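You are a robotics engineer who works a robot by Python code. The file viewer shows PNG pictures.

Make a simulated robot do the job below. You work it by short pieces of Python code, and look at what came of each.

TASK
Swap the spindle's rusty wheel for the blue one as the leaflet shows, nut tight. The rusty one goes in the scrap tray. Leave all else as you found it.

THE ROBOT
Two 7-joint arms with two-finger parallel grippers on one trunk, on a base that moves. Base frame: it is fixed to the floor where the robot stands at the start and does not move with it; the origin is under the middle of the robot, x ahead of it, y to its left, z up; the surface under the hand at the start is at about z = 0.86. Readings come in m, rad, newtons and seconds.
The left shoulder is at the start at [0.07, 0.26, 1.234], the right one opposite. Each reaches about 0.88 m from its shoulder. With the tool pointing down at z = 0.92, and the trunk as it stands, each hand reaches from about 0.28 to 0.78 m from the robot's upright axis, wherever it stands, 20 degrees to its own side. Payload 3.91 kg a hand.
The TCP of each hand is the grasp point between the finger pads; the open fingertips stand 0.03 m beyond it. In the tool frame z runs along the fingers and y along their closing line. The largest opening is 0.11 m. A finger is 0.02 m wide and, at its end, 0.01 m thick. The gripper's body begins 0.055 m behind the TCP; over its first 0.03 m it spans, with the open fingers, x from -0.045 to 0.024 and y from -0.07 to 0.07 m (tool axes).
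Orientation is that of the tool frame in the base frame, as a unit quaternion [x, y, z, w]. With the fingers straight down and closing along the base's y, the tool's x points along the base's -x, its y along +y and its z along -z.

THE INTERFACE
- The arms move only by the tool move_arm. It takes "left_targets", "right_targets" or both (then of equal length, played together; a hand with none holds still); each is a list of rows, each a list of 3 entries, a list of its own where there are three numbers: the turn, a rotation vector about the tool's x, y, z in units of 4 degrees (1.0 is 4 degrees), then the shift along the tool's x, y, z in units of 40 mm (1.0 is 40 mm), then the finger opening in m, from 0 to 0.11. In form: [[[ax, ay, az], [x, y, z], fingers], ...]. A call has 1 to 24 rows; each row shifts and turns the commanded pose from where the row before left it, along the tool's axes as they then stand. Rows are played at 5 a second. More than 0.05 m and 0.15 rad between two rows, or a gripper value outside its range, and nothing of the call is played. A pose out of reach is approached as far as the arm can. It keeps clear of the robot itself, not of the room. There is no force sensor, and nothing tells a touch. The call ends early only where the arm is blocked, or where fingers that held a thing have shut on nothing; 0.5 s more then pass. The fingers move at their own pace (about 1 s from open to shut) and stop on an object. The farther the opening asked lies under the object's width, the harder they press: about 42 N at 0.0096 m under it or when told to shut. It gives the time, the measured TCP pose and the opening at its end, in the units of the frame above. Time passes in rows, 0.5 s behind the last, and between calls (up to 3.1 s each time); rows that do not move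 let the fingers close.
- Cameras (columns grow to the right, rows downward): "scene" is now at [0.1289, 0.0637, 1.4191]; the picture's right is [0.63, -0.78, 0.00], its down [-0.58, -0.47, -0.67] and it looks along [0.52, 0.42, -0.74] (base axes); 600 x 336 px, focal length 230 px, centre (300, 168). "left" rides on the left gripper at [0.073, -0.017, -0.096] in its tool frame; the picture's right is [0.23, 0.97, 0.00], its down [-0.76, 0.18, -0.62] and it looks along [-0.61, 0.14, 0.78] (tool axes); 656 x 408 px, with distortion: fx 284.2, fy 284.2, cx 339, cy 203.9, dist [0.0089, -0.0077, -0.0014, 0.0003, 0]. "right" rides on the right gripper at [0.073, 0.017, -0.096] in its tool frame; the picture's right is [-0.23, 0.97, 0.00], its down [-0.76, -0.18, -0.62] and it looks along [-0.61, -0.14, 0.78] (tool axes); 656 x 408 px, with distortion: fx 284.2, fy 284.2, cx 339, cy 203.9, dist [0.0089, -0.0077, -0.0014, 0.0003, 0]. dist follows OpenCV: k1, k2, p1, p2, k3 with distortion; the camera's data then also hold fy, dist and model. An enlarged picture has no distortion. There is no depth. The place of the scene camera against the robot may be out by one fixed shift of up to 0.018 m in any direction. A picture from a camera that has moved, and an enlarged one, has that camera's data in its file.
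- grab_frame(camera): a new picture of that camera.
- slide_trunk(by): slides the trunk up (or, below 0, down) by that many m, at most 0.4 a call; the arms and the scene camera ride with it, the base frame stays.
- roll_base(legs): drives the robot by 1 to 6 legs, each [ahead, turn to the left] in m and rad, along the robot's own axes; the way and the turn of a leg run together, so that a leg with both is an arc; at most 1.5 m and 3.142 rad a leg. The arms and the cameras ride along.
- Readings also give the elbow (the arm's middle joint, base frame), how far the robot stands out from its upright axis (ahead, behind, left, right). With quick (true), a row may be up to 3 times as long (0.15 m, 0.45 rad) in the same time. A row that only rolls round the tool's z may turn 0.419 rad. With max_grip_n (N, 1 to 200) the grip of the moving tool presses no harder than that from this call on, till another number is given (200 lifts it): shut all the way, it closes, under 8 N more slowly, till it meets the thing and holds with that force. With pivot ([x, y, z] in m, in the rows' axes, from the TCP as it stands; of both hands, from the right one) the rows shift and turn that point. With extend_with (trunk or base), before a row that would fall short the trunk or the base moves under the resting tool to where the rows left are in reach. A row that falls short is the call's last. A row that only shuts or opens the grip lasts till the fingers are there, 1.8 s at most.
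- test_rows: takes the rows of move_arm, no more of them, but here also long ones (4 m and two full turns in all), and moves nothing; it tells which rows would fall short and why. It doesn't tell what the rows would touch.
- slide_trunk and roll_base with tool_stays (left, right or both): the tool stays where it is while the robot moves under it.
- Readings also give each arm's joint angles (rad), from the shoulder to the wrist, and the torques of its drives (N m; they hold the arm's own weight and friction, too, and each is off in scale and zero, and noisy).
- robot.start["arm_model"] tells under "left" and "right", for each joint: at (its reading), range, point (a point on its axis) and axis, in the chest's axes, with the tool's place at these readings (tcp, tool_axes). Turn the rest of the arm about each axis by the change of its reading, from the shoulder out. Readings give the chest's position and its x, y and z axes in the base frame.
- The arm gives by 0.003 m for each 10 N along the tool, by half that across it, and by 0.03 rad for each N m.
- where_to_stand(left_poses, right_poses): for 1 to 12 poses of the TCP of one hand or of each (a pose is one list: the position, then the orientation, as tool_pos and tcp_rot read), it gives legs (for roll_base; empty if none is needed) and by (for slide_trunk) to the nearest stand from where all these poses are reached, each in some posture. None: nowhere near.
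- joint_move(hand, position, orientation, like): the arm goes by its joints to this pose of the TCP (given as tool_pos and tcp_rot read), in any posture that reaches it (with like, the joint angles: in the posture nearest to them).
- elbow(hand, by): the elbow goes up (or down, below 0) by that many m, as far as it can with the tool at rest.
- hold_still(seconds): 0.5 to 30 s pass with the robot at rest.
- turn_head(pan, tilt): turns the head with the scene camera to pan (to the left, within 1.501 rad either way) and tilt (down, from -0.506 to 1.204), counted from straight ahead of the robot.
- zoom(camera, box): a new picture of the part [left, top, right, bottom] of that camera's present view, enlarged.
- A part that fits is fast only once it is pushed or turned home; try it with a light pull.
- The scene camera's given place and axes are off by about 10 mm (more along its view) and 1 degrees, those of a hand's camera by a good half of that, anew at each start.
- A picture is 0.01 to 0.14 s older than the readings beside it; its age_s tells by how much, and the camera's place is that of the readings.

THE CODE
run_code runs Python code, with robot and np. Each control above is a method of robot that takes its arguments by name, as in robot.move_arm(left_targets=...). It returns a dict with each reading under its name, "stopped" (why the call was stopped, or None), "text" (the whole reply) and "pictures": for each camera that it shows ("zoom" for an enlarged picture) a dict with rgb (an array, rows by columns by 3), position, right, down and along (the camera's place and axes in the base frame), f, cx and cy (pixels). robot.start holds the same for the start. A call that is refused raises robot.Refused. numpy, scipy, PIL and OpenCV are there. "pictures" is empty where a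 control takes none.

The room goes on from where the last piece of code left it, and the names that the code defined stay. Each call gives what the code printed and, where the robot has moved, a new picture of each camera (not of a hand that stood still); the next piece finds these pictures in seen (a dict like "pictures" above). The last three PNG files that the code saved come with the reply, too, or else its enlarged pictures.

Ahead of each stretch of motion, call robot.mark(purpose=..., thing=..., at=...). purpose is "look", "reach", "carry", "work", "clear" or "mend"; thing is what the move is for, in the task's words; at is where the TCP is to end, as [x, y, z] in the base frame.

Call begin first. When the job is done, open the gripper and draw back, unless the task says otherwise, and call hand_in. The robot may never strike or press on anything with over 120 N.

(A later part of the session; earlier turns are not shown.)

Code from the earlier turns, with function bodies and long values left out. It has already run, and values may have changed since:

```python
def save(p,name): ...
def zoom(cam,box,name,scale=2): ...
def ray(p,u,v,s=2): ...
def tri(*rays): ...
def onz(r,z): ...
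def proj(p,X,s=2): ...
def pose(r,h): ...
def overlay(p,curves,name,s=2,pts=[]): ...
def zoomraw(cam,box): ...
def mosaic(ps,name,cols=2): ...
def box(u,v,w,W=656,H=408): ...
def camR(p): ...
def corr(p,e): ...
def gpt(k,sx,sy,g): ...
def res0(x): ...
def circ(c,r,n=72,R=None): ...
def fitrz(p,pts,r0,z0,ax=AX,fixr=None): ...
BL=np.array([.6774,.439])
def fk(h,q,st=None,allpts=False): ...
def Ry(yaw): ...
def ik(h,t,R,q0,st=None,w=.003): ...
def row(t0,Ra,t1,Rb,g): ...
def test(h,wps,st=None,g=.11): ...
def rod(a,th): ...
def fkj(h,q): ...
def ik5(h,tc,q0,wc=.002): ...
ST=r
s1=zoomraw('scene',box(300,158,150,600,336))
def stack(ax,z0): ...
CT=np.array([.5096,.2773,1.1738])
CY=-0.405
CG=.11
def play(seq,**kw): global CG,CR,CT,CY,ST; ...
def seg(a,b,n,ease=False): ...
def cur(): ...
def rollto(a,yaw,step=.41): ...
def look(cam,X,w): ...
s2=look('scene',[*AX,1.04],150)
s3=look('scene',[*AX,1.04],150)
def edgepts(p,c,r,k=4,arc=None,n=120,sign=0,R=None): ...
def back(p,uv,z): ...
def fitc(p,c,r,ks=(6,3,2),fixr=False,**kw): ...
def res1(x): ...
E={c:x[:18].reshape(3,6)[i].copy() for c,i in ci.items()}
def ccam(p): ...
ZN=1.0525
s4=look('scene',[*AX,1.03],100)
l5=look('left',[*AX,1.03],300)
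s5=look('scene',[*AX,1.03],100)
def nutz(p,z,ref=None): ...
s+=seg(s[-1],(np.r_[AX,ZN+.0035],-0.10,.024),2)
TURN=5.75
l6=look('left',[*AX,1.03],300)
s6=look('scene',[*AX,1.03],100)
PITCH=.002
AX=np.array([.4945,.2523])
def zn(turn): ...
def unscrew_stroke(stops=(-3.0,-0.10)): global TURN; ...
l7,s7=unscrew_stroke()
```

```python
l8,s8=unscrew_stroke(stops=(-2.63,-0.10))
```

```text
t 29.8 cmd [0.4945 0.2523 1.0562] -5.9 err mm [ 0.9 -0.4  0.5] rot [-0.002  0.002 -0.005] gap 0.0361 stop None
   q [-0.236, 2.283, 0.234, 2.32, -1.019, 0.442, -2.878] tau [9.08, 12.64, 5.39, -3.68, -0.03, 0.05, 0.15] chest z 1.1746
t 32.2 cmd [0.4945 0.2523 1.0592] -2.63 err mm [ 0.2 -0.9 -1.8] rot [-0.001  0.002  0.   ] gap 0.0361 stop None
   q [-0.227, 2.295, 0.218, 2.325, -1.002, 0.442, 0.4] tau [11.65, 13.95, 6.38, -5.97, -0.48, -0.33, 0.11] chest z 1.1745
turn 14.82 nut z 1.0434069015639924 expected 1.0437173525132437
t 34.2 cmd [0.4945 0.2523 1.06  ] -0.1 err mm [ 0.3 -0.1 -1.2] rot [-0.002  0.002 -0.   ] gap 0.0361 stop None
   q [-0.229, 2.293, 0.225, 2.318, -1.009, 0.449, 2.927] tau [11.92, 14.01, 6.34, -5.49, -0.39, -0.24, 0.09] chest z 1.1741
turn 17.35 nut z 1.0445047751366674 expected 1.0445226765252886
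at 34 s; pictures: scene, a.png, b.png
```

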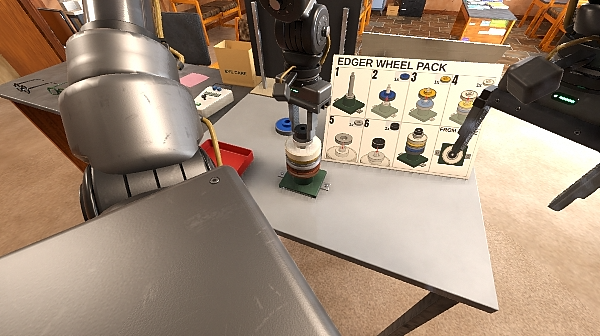

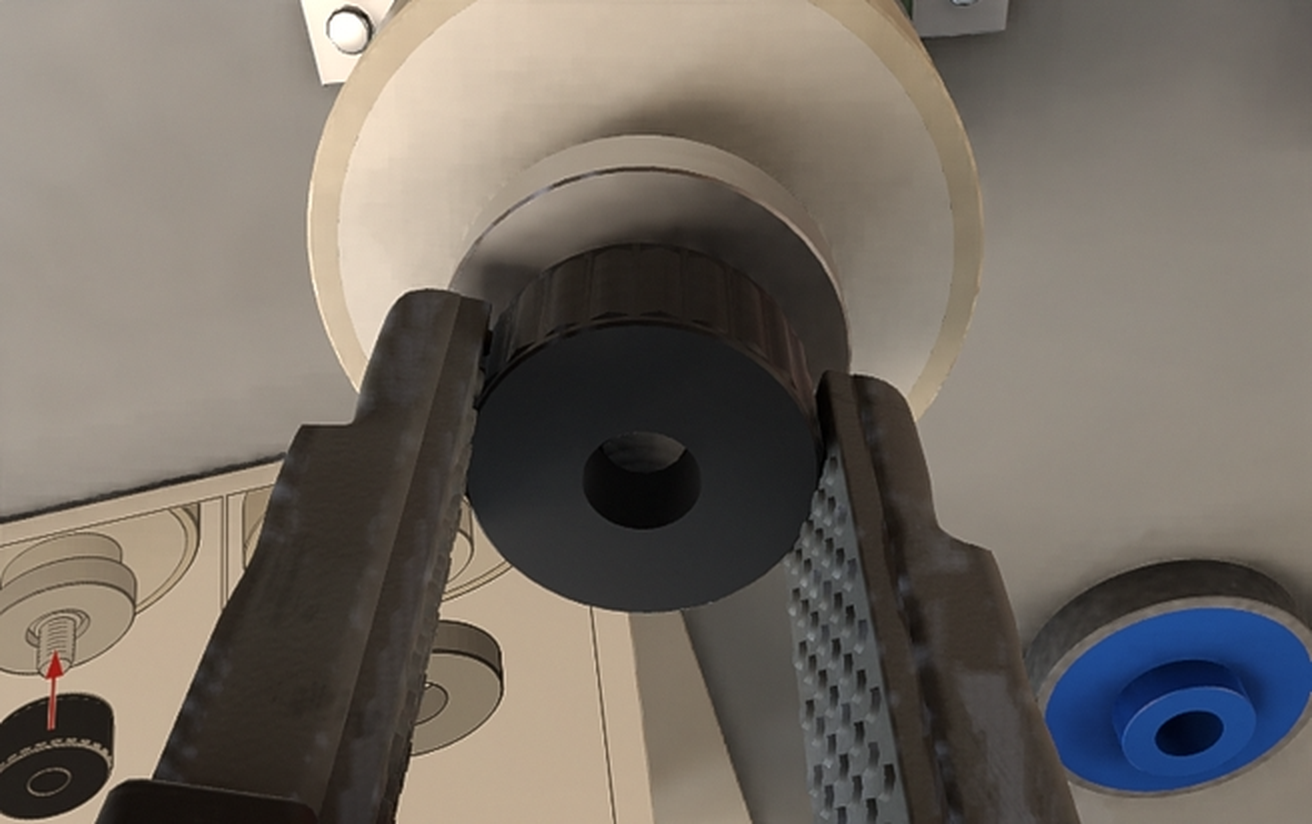

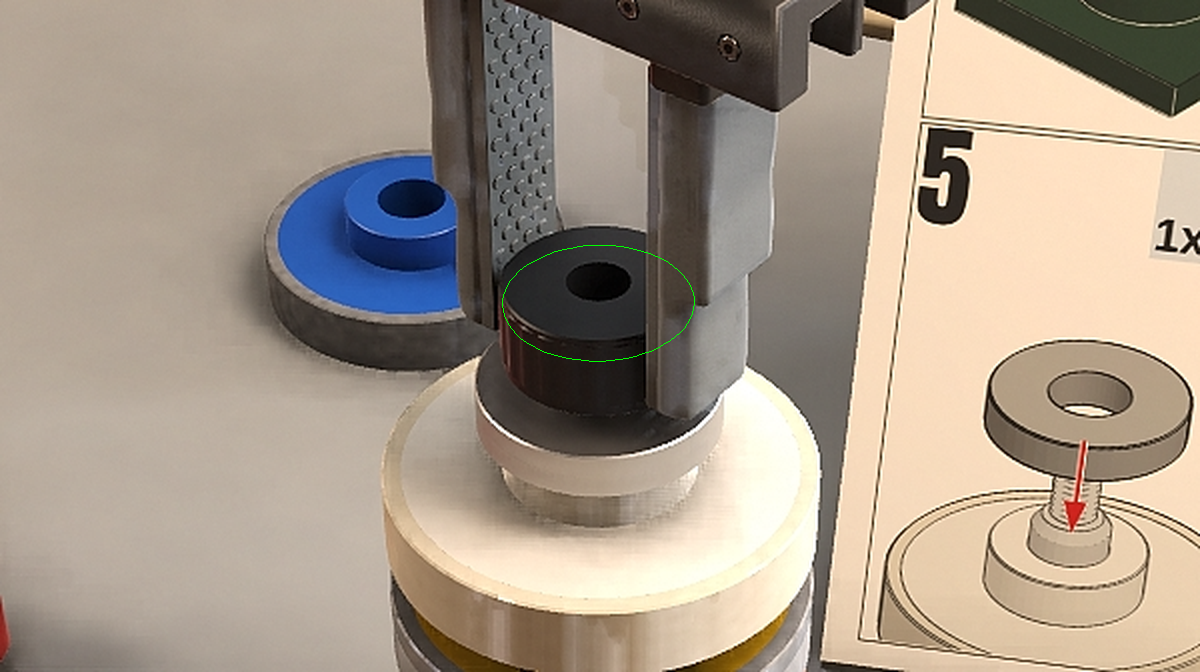

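```python
l9,s9=unscrew_stroke(stops=(-2.63,-0.10))
```

```text
t 39.0 cmd [0.4945 0.2523 1.058 ] -5.9 err mm [0.2 0.1 0.6] rot [-0.002 -0.    -0.001] gap 0.0366 stop None
   q [-0.234, 2.276, 0.243, 2.32, -1.031, 0.447, -2.875] tau [9.67, 11.79, 5.12, -3.53, -0.04, 0.18, 0.09] chest z 1.1744
t 41.4 cmd [0.4945 0.2523 1.0611] -2.63 err mm [ 0.3 -1.1 -2.3] rot [0.002 0.001 0.   ] gap 0.0366 stop None
   q [-0.225, 2.293, 0.227, 2.325, -1.012, 0.449, 0.4] tau [11.36, 13.52, 6.01, -6.04, -0.27, -0.35, 0.12] chest z 1.1743
turn 20.62 nut z 1.044944600381623 expected 1.0455635498531095
t 43.3 cmd [0.4945 0.2523 1.0619] -0.1 err mm [ 0.2 -0.8 -3.8] rot [-0.002  0.002 -0.   ] gap 0.0366 stop None
   q [-0.223, 2.3, 0.216, 2.318, -1.0, 0.454, 2.923] tau [11.73, 13.25, 6.12, -5.38, -0.38, -0.23, 0.07] chest z 1.1743
turn 23.150000000000002 nut z 1.0460273364643626 expected 1.0463688738651549
at 43 s; pictures: scene, a.png, b.png
```

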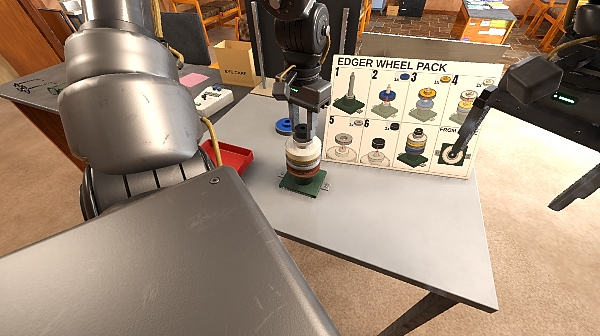

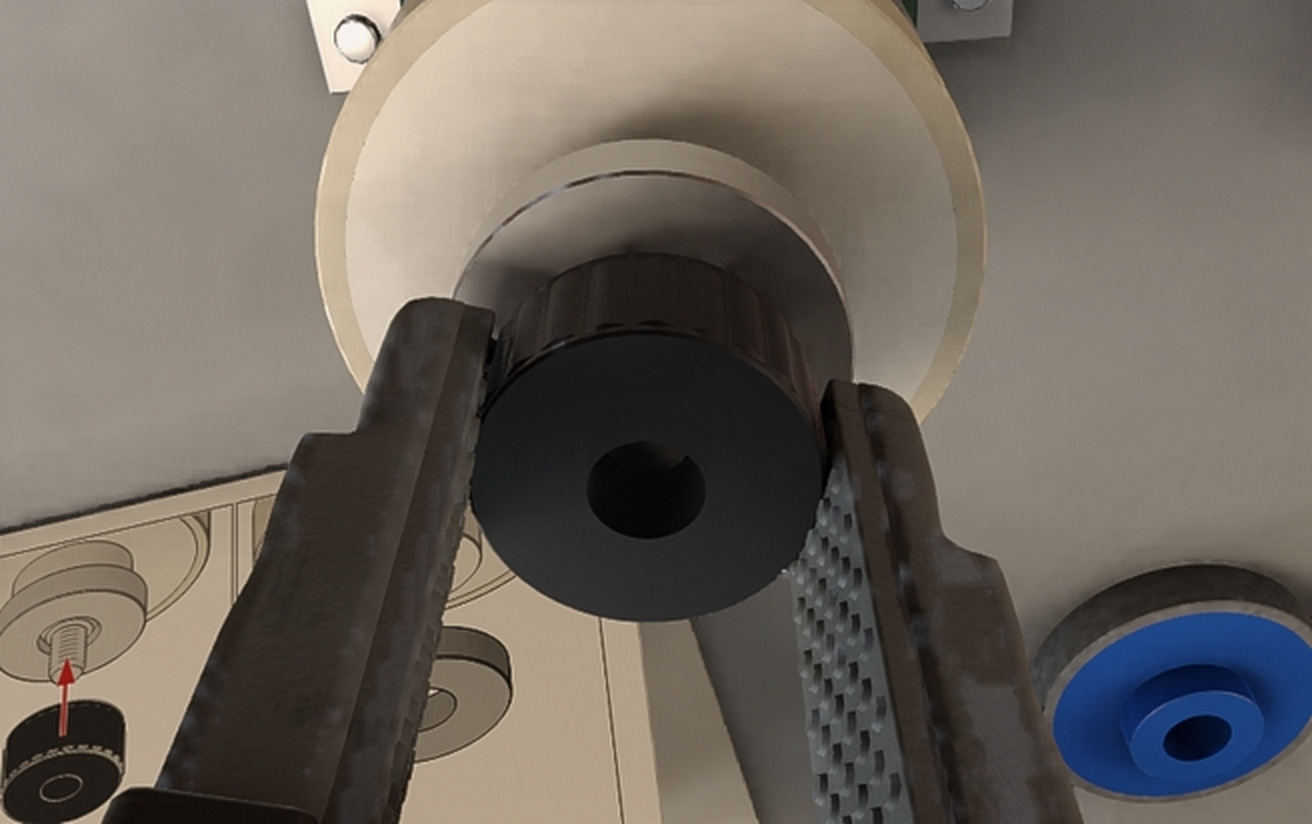

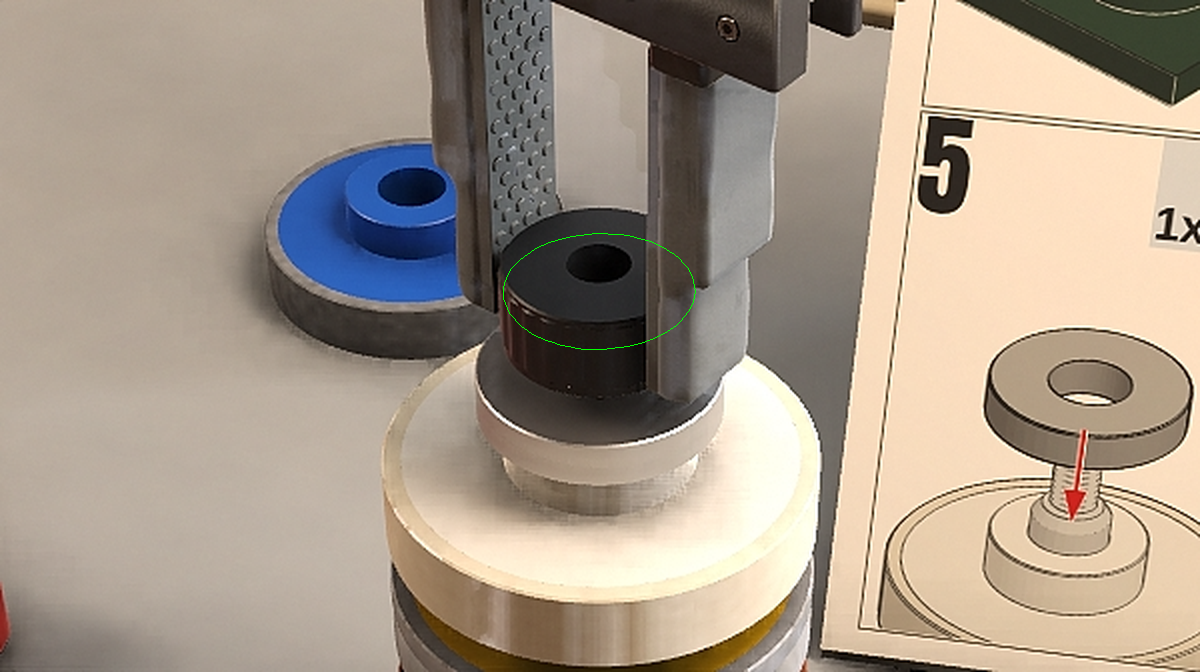

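```python
ss=[s1,s2,s3,s4,s5,s6,s7,s8,s9]
SC={k:np.mean([p[k] for p in ss],0) for k in('position','right','down','along')};print(SC,np.std([p['position'] for p in ss],0))
def scam(p):
    q=dict(p)
    if np.linalg.norm(p['position']-SC['position'])<.004: q.update(SC)
    else: print('scene camera moved',p['position'])
    return corr(q,E['scene'])
def nutz(p,z,ref=None):
    cp=scam(p);c,r_,uv=fitc(cp,[*AX,z],.0187,ks=(6,3,2));u,v=proj(cp,c,2)[0];o,d=ray(cp,u,v);a=AX if ref is None else ref
    k=((a-o[:2])@d[:2])/(d[:2]@d[:2]);return (o+k*d),r_
for p,t in zip(ss[3:],(0,3.14,5.75,11.55,17.35,23.15)): print(t,nutz(p,1.039+zn(t)-ZN))
l10,s10=unscrew_stroke(stops=(-0.10,))
```

```text
{'position': array([0.1323, 0.0385, 1.3625]), 'right': array([ 0.5592, -0.829 ,  0.    ]), 'down': array([-0.5955, -0.4017, -0.6957]), 'along': array([ 0.5768,  0.389 , -0.7183])} [0.0003 0.0001 0.0002]
0 (array([0.4944, 0.2524, 1.0393]), np.float64(0.018950802526426058))
3.14 (array([0.4944, 0.2524, 1.0401]), np.float64(0.018999571003690412))
5.75 (array([0.4946, 0.2522, 1.0414]), np.float64(0.018515758132879753))
11.55 (array([0.4944, 0.2524, 1.0432]), np.float64(0.01857647469717733))
17.35 (array([0.4944, 0.2524, 1.0442]), np.float64(0.018529903362550143))
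23.15 (array([0.4945, 0.2523, 1.0456]), np.float64(0.018528413802883108))
t 47.9 cmd [0.4945 0.2523 1.0599] -5.9 err mm [ 0.1 -0.7 -1.6] rot [0.004 0.003 0.001] gap 0.0367 stop None
   q [-0.227, 2.295, 0.232, 2.318, -1.018, 0.454, -2.873] tau [9.26, 11.96, 5.52, -3.49, 0.31, 0.32, 0.03] chest z 1.1734
t 51.4 cmd [0.4945 0.2523 1.0637] -0.1 err mm [ 0.4 -0.8 -0.2] rot [0.004 0.002 0.002] gap 0.0367 stop None
   q [-0.215, 2.306, 0.222, 2.316, -1.007, 0.466, 2.929] tau [9.9, 12.36, 5.49, -3.33, 0.21, 0.21, 0.05] chest z 1.1734
turn 28.950000000000003 nut z 1.0497241916782558 expected 1.0482150712050207
free?
at 51 s; pictures: scene, left, a.png, b.png
```

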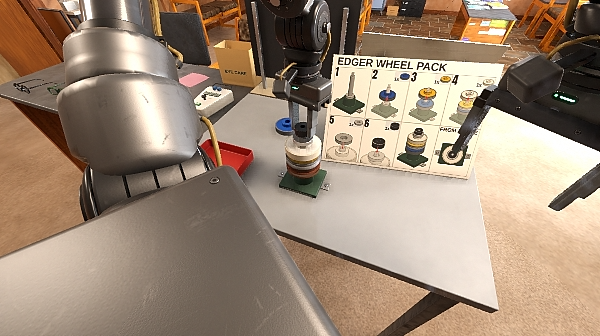

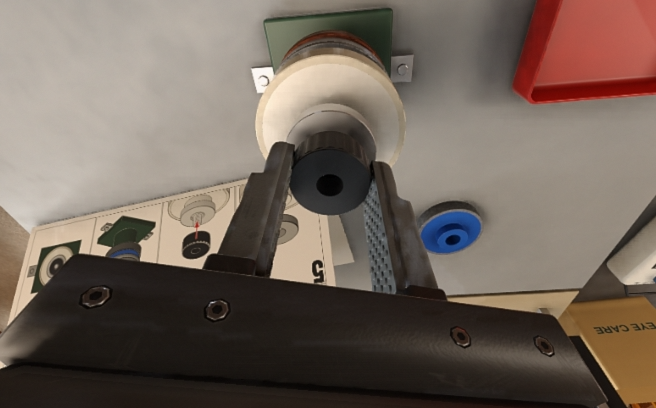

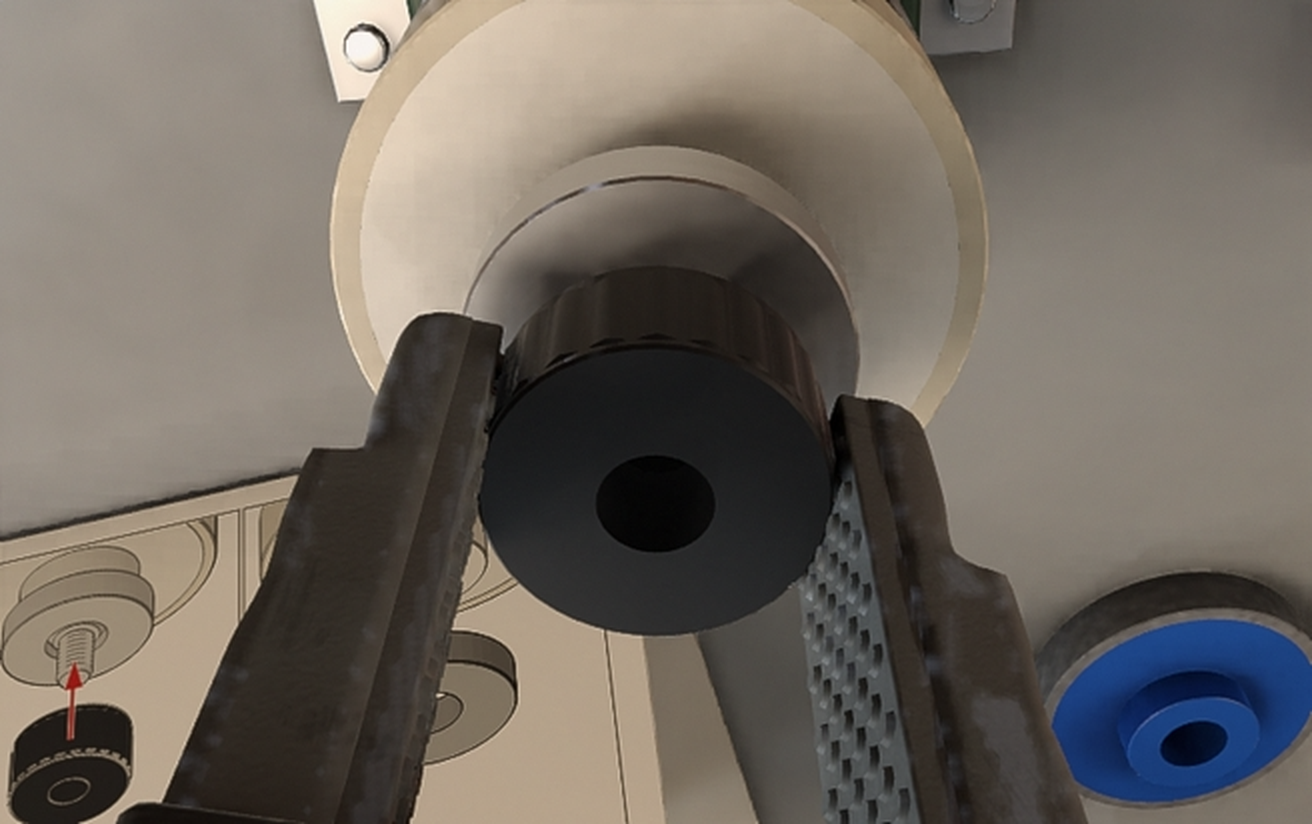

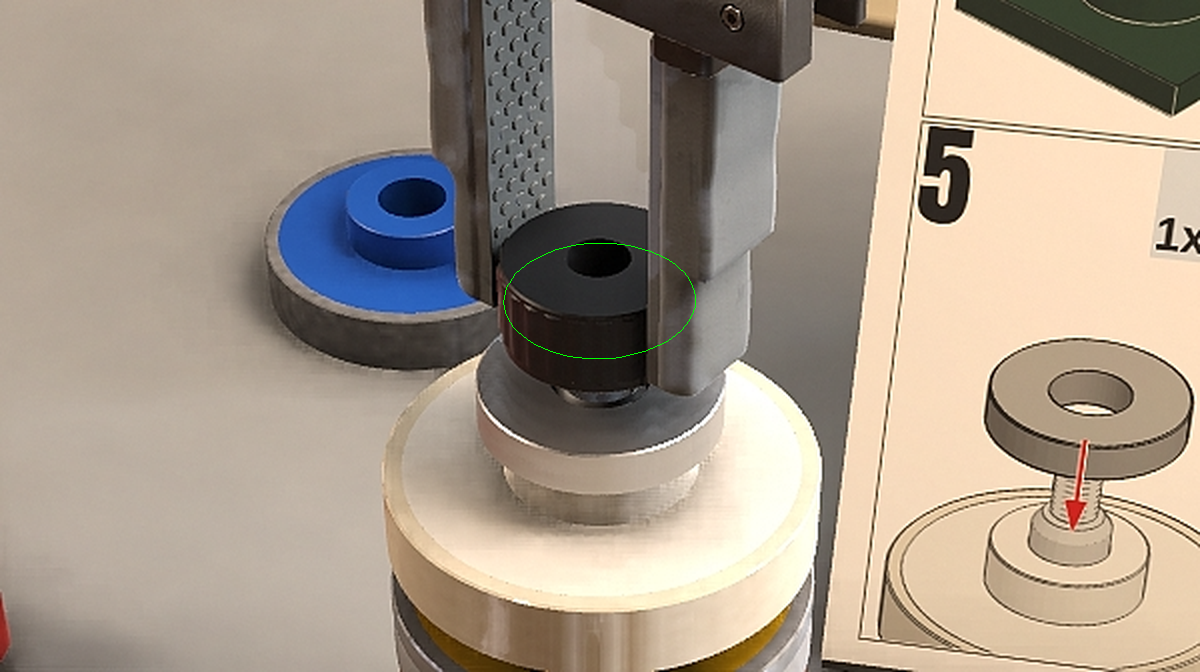

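```python
PITCH=.00175;Z0=.861;YW=-0.35
for p in ([.53,.10],[.57,.12],[.45,.11],[.565,.455],[.555,.595],[.665,.565],[.66,.63],[.678,.439],[.4,.5],[.40,.345]):
    print(p,test('left',[([*AX,1.08],-.2),([*p,1.05],YW),([*p,.89],YW),([*p,1.05],YW),([*AX,1.09],YW),([*AX,.95],YW)],ST,.024))
    q,e,m=ik5('left',np.array(ST['chest axes'])@(np.array([*p,.89])-ST['chest position']),np.array(ST['left_joint angles']));print('   ',q.round(2),round(e,4),round(m,2))
```

```text
[0.53, 0.1] every row is in reach
    [-1.09  2.51  0.7   2.12 -0.9   0.06] 0.0 0.06
[0.57, 0.12] every row is in reach
    [-1.07  2.48  0.65  1.99 -0.88  0.13] 0.0 0.08
[0.45, 0.11] left hand would fall short: row 2, 3, 4, 5 (row 2: joint 2, 7 at its end (1 is at the shoulder); short by 0.075 m and 0.07 rad; another posture of the arm reaches the last pose; with extend_with the robot looks for a place from which the rows are in reach)
    [-1.09  2.53  0.72  2.41 -0.91 -0.11] 0.0001 0.04
[0.565, 0.455] every row is in reach
    [-0.34  1.97 -0.3   1.78 -0.86  0.25] 0.0 0.59
[0.555, 0.595] every row is in reach
    [-0.19  1.93 -0.63  1.41 -0.78  0.47] 0.0 0.64
[0.665, 0.565] every row is in reach
    [-0.92  2.09 -0.17  1.07 -0.55  0.75] 0.0 0.23
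[0.66, 0.63] every row is in reach
    [-1.06  2.06 -0.34  0.84 -0.21  0.95] 0.0001 0.09
[0.678, 0.439] every row is in reach
    [-0.89  2.16  0.06  1.35 -0.72  0.53] 0.0 0.26
[0.4, 0.5] every row is in reach
    [ 0.46  2.1  -1.23  2.16 -0.75  0.05] 0.0 0.35
[0.4, 0.345] left hand would fall short: row 2, 3, 4 (row 2: joint 2, 4 at its end (1 is at the shoulder); short by 0.018 m and 0.017 rad; another posture of the arm reaches the last pose; with extend_with the robot looks for a place from which the rows are in reach)
    [-0.23  2.07 -0.48  2.51 -0.73 -0.21] 0.0001 0.0
at 51 s; pictures: scene
```

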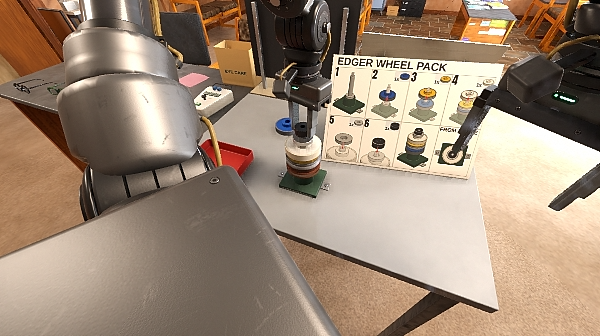

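```python
def path(pts,yaw=None,g=None,rad=.04,vmax=.2,a=.35,v0=.02,v1=.015,vlim=None,start=None,gfrom=0,yawspan=(0,1)):
    st=start or cur();P=[np.array(st[0])]+[np.array(p,float) for p in pts];D=[P[0]]
    rads=rad if isinstance(rad,(list,tuple)) else [rad]*len(P)
    def line(b):
        a_=D[-1];n=max(1,int(np.linalg.norm(b-a_)/.0005));D.extend(a_+(b-a_)*i/n for i in range(1,n+1))
    for i in range(1,len(P)-1):
        d0=P[i]-P[i-1];d1=P[i+1]-P[i];L0=np.linalg.norm(d0);L1=np.linalg.norm(d1);r=rads[i-1];r=r if isinstance(r,tuple) else (r,r)
        A=P[i]-d0/L0*min(r[0],L0*(.95 if i==1 else .5));B=P[i]+d1/L1*min(r[1],L1*(.95 if i==len(P)-2 else .5));line(A)
        D.extend((1-t)**2*A+2*t*(1-t)*P[i]+t*t*B for t in np.linspace(0,1,120)[1:])
    line(P[-1]);D=np.array(D);ds=np.linalg.norm(np.diff(D,axis=0),axis=1);k=np.r_[True,ds>1e-9];D=D[k];ds=ds[k[1:]];s=np.r_[0,np.cumsum(ds)]
    v=np.full(len(s),vmax)
    if vlim: v=np.minimum(v,[vlim(p) for p in D])
    T=np.diff(D,axis=0)/ds[:,None];kap=np.r_[0,np.linalg.norm(np.diff(T,axis=0),axis=1)/ds[1:],0];v=np.minimum(v,np.sqrt(.5/np.maximum(kap,1e-6)))
    v[0]=v0;v[-1]=v1
    for i in range(1,len(v)): v[i]=min(v[i],np.sqrt(v[i-1]**2+2*a*ds[i-1]))
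    for i in range(len(v)-2,-1,-1): v[i]=min(v[i],np.sqrt(v[i+1]**2+2*a*.5*ds[i]))
    t=np.r_[0,np.cumsum(ds/((v[1:]+v[:-1])/2))];n=int(np.ceil(t[-1]/.2));yaw=st[1] if yaw is None else yaw;g=st[2] if g is None else g
    n=max(n,int(np.ceil(abs(yaw-st[1])/.145/(yawspan[1]-yawspan[0]))));out=[]
    for i in range(1,n+1):
        tt=t[-1]*i/n;f=np.clip((i/n-yawspan[0])/(yawspan[1]-yawspan[0]),0,1)
        out.append((np.array([np.interp(tt,t,D[:,j]) for j in range(3)]),st[1]+(yaw-st[1])*f,g if np.interp(tt,t,s)>=gfrom else st[2]))
    return out
def toward(p,d): 
    e=np.array(p[:2])-AX;return AX+e/np.linalg.norm(e)*d
SP={'nut':np.array([.68,.55]),'washer':np.array([.615,.555]),'white':np.array([.527,.572]),'yellow':np.array([.564,.43]),'tray':np.array([.40,.50])}
p=SP['nut']
robot.mark(purpose='carry',thing='nut',at=[*map(float,p),.8926])
r=play([(np.r_[AX,1.0665],CY,CG),(np.r_[AX,1.070],CY,CG)])
nz=nutz(look('scene',[*AX,1.04],100),1.056)[0];print(nz)
assert nz[2]>1.0545 and r['left_joint torques'][0]<11.5
s=path([[*AX,1.095],[*toward(p,.12),1.085],[*p,.98],[*p,.8926]],yaw=YW,rad=[(.018,.04),.05,.05],yawspan=(.1,.7));print(len(s))
play(s)
ln=look('left',[*p,.875],300);sn=look('scene',[*p,.875],100)
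overlay(ccam(ln),[circ([*p,.879],.0187)],'a.png');overlay(scam(sn),[circ([*p,Z0],.0192)],'b.png')
sp=look('scene',[*AX,1.0],100);overlay(scam(sp),[],'c.png')
```

```text
t 52.1 cmd [0.4945 0.2523 1.07  ] -0.1 err mm [ 0.3 -0.9 -0.5] rot [ 0.002  0.004 -0.002] gap 0.0367 stop None
   q [-0.199, 2.311, 0.222, 2.307, -1.014, 0.489, 2.915] tau [8.73, 12.65, 5.34, -4.27, 0.09, 0.04, 0.08] chest z 1.1734
[0.494  0.253  1.0566]
16
t 55.8 cmd [0.68   0.55   0.8926] -0.35 err mm [-1.7 -0.1  8.2] rot [ 0.013 -0.006  0.004] gap 0.0367 stop None
   q [-0.974, 2.087, -0.003, 1.007, -0.721, 0.733, 1.695] tau [9.11, 8.47, 2.44, -2.1, 0.77, 0.18, -0.05] chest z 1.1741
at 56 s; pictures: scene, left, a.png, b.png, c.png
```

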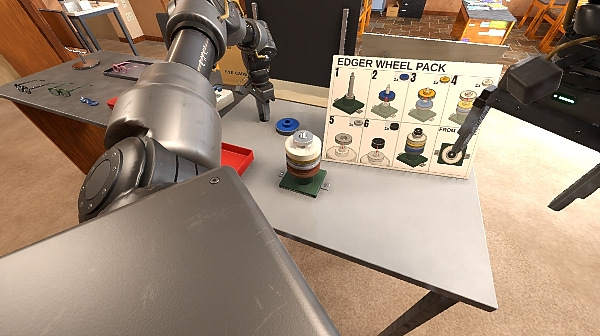

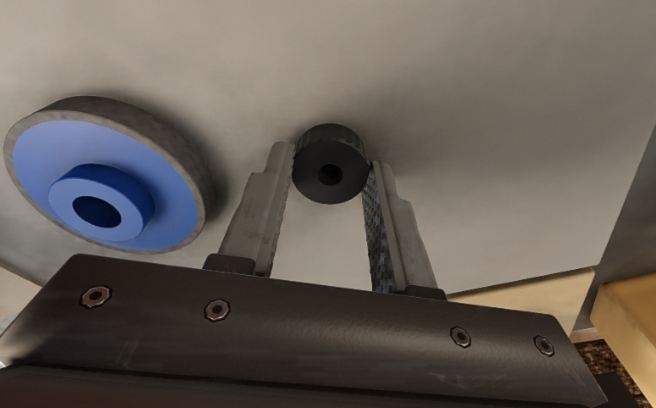

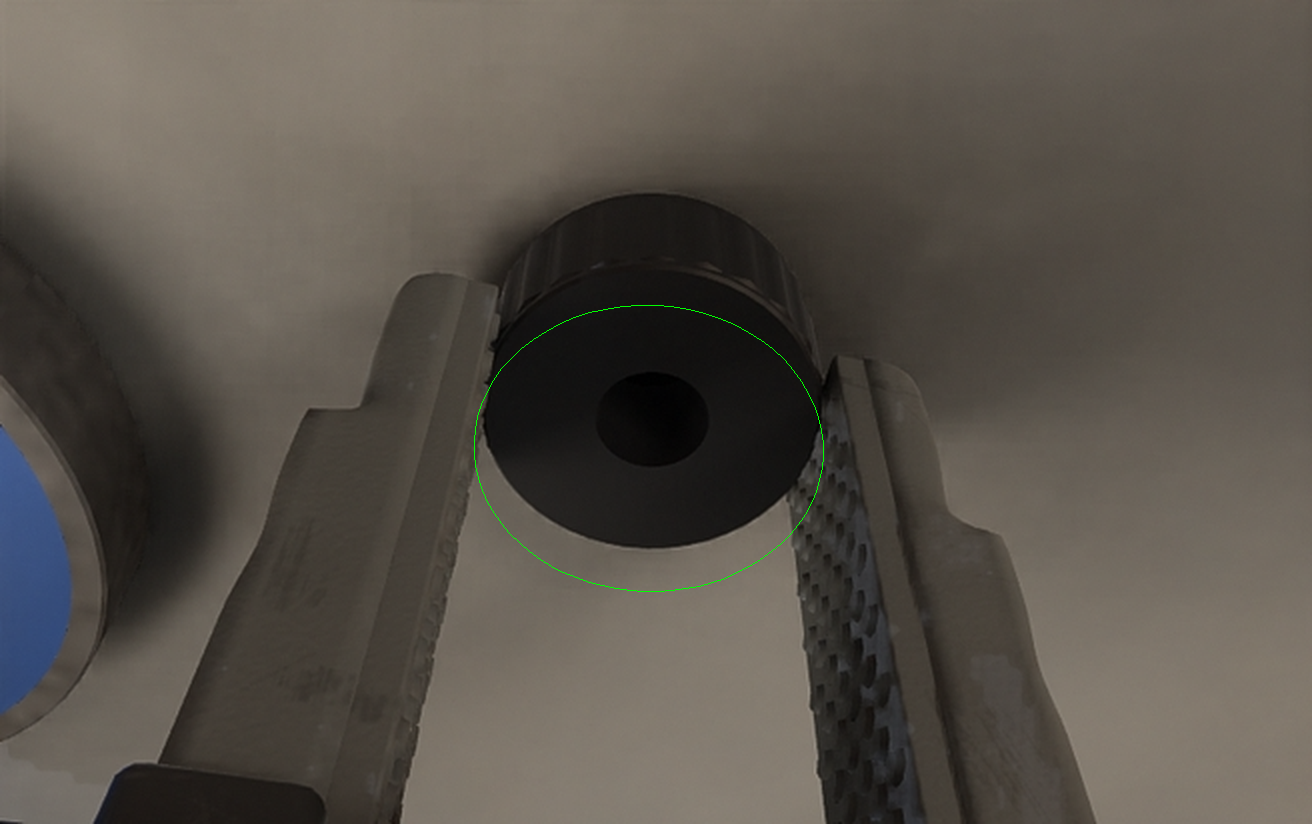

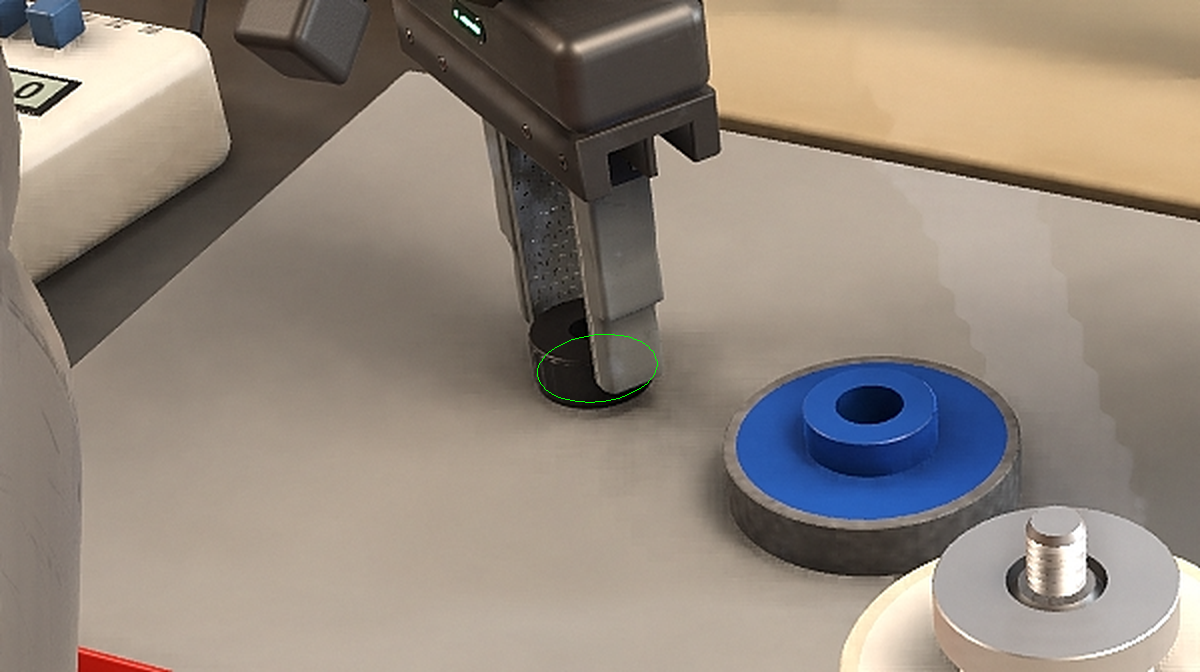

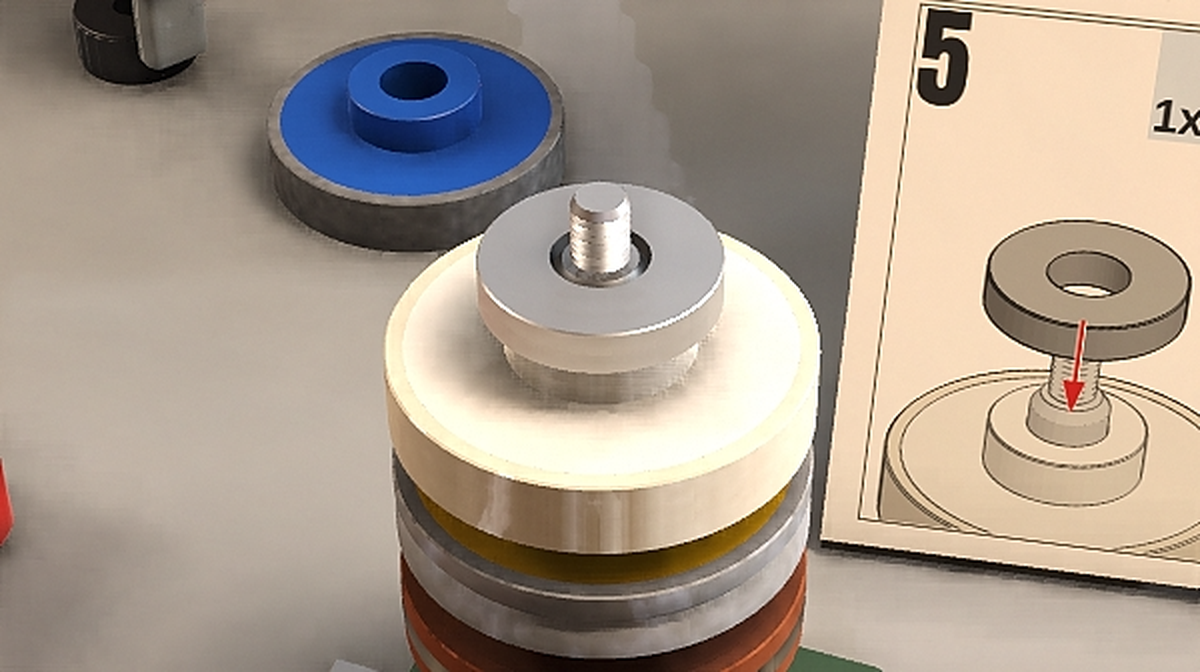

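```python
robot.mark(purpose='clear',thing='nut',at=[*map(float,p),.93])
play([(np.r_[p,.900],CY,CG),(np.r_[p,.900],CY,.068)])
ln2=look('left',[*p,.875],300);overlay(ccam(ln2),[circ([*p,.879],.0187)],'a.png')
print(fitc(ccam(ln2),[*p,.879],.0187,ks=(8,4,2))[:2])
lb=look('left',[*BL,.879],300);print('blue',fitc(ccam(lb),[.6783,.4391,.879],.041,ks=(10,4,2))[:2])
assert abs(pose(ST,'left')[0][2]-CT[2])<.003
ZW=1.0415
robot.mark(purpose='reach',thing='washer',at=[*map(float,AX),ZW])
s=path([[*p,.98],[*toward(p,.12),1.095],[*AX,1.105],[*AX,ZW]],rad=[.05,.05,(.04,.03)]);play(s)
lw=look('left',[*AX,1.02],300);sw=look('scene',[*AX,1.02],100)
overlay(ccam(lw),[circ([*AX,1.0213],.025)],'b.png');overlay(scam(sw),[circ([*AX,1.0213],.025)],'c.png')
print(fitc(ccam(lw),[*AX,1.0213],.0248)[:2],fitc(ccam(lw),[*AX,.9993],.041,sign=-1)[:2])
```

```text
t 56.6 cmd [0.68 0.55 0.9 ] -0.35 err mm [0.7 0.4 1.4] rot [ 0.002 -0.     0.   ] gap 0.0673 stop None
   q [-0.972, 2.091, -0.009, 1.0, -0.724, 0.752, 1.689] tau [14.02, 12.04, 2.47, -5.62, -0.1, -0.04, 0.02] chest z 1.1739
(array([0.6795, 0.5506, 0.879 ]), np.float64(0.018927409337609318))
blue (array([0.6775, 0.4382, 0.879 ]), np.float64(0.041277052288024516))
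t 60.4 cmd [0.4945 0.2523 1.0415] -0.35 err mm [-1.   0.2  0.7] rot [0.003 0.004 0.002] gap 0.0673 stop None
   q [-0.264, 2.279, 0.216, 2.335, -0.993, 0.4, 2.69] tau [10.2, 11.45, 5.01, -3.83, 0.06, 0.0, 0.04] chest z 1.1741
(array([0.4959, 0.2518, 1.0213]), np.float64(0.025051261849338462)) (array([0.4962, 0.2517, 0.9993]), np.float64(0.04109645791592515))
at 60 s; pictures: scene, left, a.png, b.png, c.png
```

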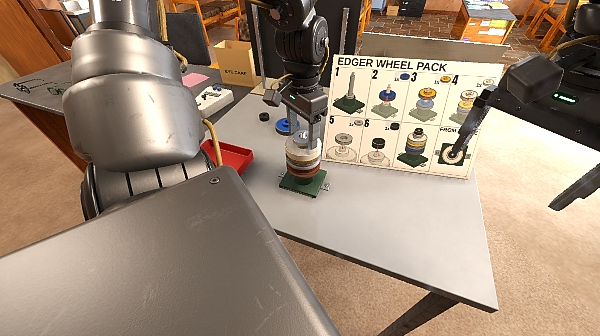

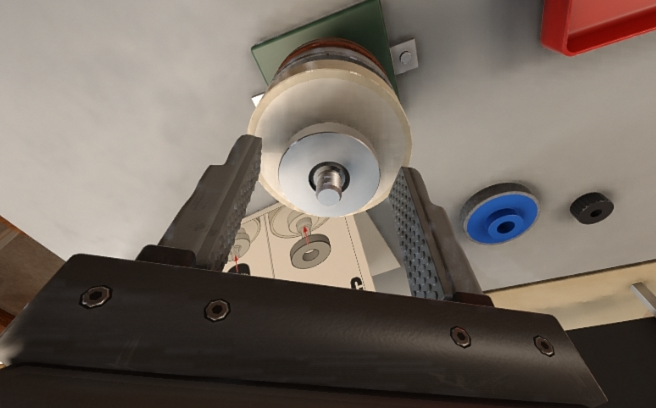

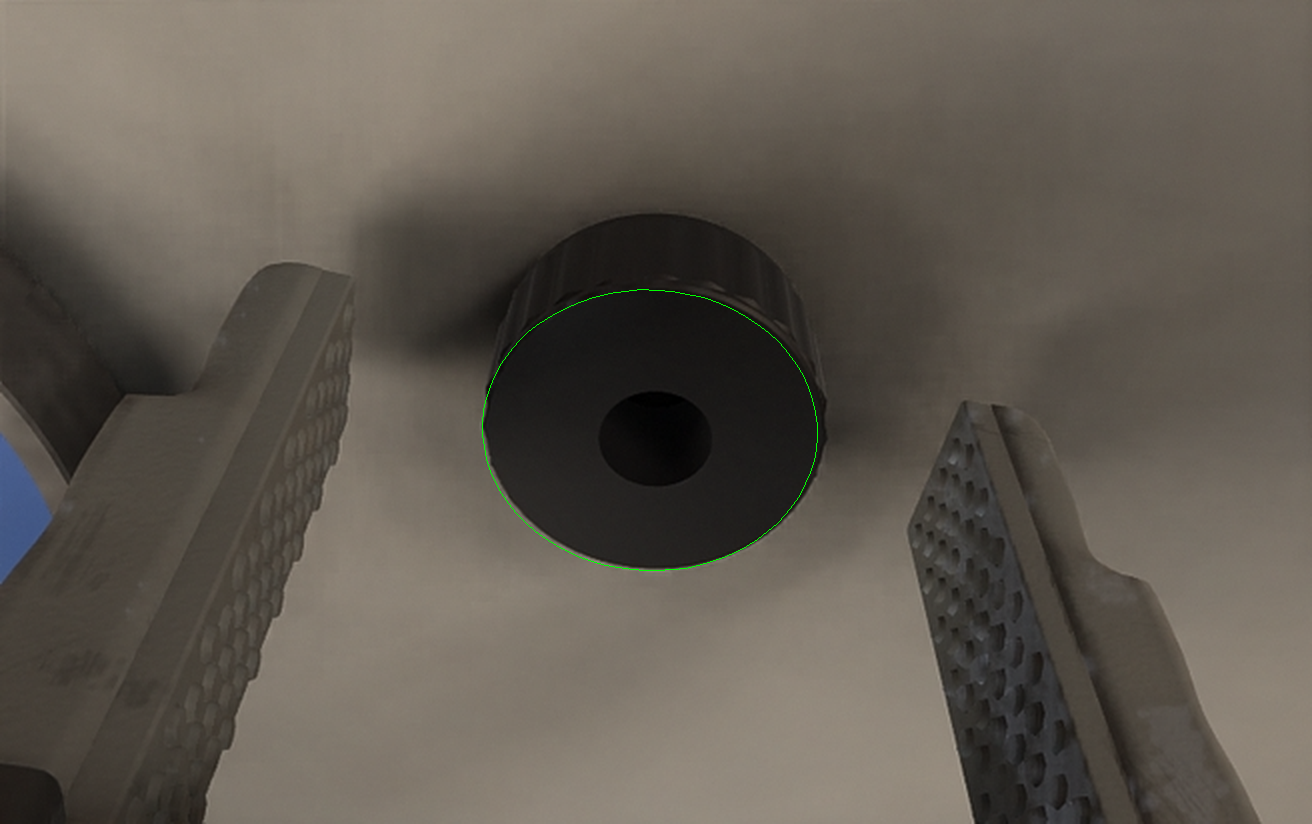

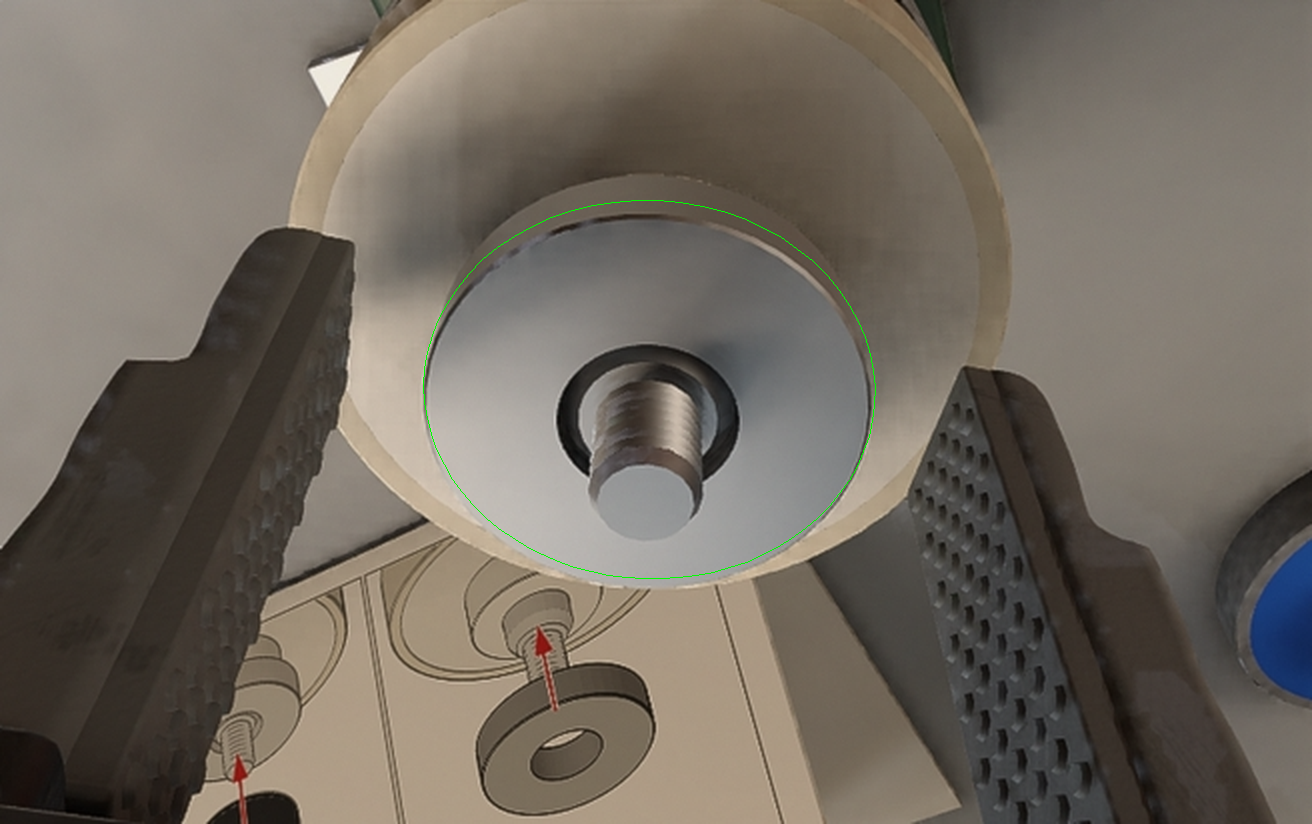

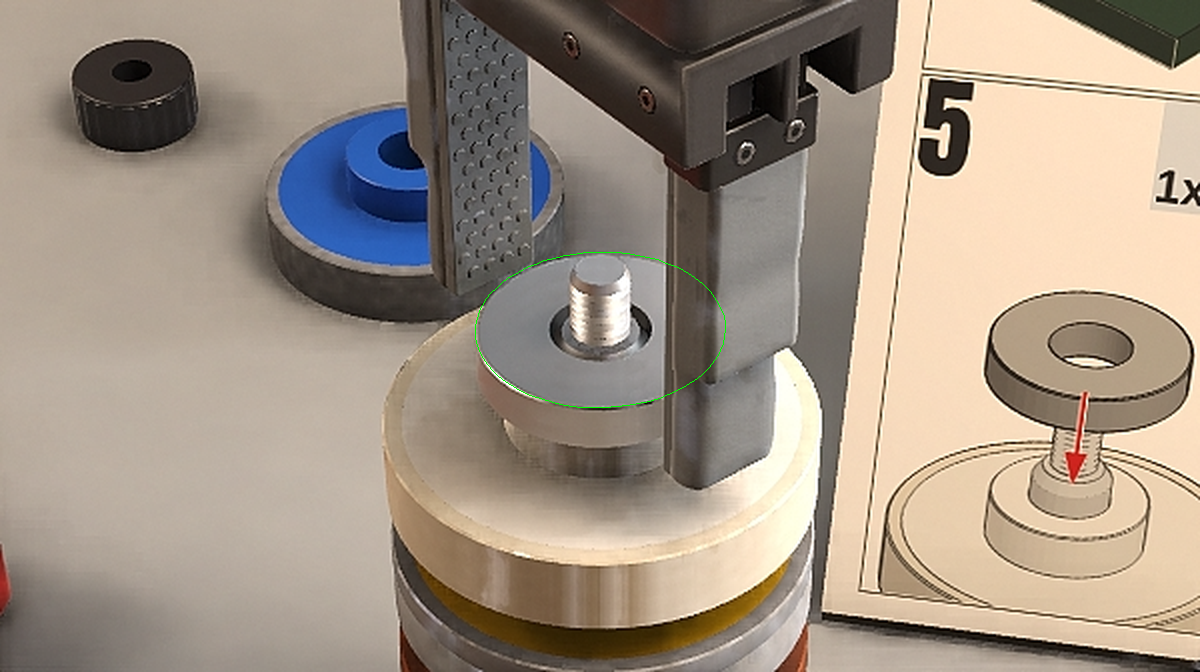

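```python
SP['nut']=np.array([.6795,.5506])
def inhand(p,c,r,ks=(8,4,2),**kw):
    """circle of known radius: its place from apparent size"""
    cp=ccam(p);c1,r1,uv=fitc(cp,c,r,ks=ks,**kw);o=cp['position'];c2=o+(c1-o)*r/r1
    t,y=p['cmd'];return 'at given z (mm, base axes)',((c1-t)*1e3).round(1),'r',round(r1,5),'by size',((c2-t)*1e3).round(1),len(uv)
def shaftlim(ztop,v=.06): return lambda P: v if (np.linalg.norm(P[:2]-AX)<.003 and P[2]<ztop) else 1
p=SP['washer']
play([(CT.copy(),CY,.036)])
print(inhand(look('left',[*AX,1.02],300),[*AX,1.0213],.025))
robot.mark(purpose='carry',thing='washer',at=[*map(float,p),ZW-.150])
s=path([[*AX,1.105],[*toward(p,.12),1.095],[*p,.98],[*p,ZW-.150+.008]],rad=[(.025,.04),.05,.05],vlim=shaftlim(1.07,.05));play(s)
lw2=look('left',CT-[0,0,.0202],300);print(inhand(lw2,CT-[0,0,.0202],.025));overlay(ccam(lw2),[circ(CT-[0,0,.0202],.025)],'a.png')
sw2=look('scene',CT-[0,0,.02],100);overlay(scam(sw2),[circ(CT-[0,0,.0302],.025)],'b.png')
```

```text
t 61.2 cmd [0.4945 0.2523 1.0415] -0.35 err mm [-0.7 -0.3  0.5] rot [0.003 0.004 0.002] gap 0.0495 stop None
   q [-0.265, 2.281, 0.216, 2.334, -0.991, 0.4, 2.69] tau [9.7, 11.53, 5.32, -3.7, 0.18, 0.07, 0.05] chest z 1.1741
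('at given z (mm, base axes)', array([  1.4,  -0.7, -20.2]), 'r', np.float64(0.02514), 'by size', array([  1. ,  -0.6, -19.5]), 72)
t 65.3 cmd [0.615  0.555  0.8995] -0.35 err mm [-0.4  0.6 -1. ] rot [0.003 0.004 0.002] gap 0.0491 stop None
   q [-0.567, 1.937, -0.155, 1.285, -0.911, 0.496, 1.595] tau [10.55, 19.77, 4.88, -3.97, -0.02, -0.08, 0.07] chest z 1.1739
('at given z (mm, base axes)', array([  1.4,  -0.3, -20.2]), 'r', np.float64(0.02476), 'by size', array([  2.2,  -0.4, -21.3]), 97)
at 65 s; pictures: scene, left, a.png, b.png
```

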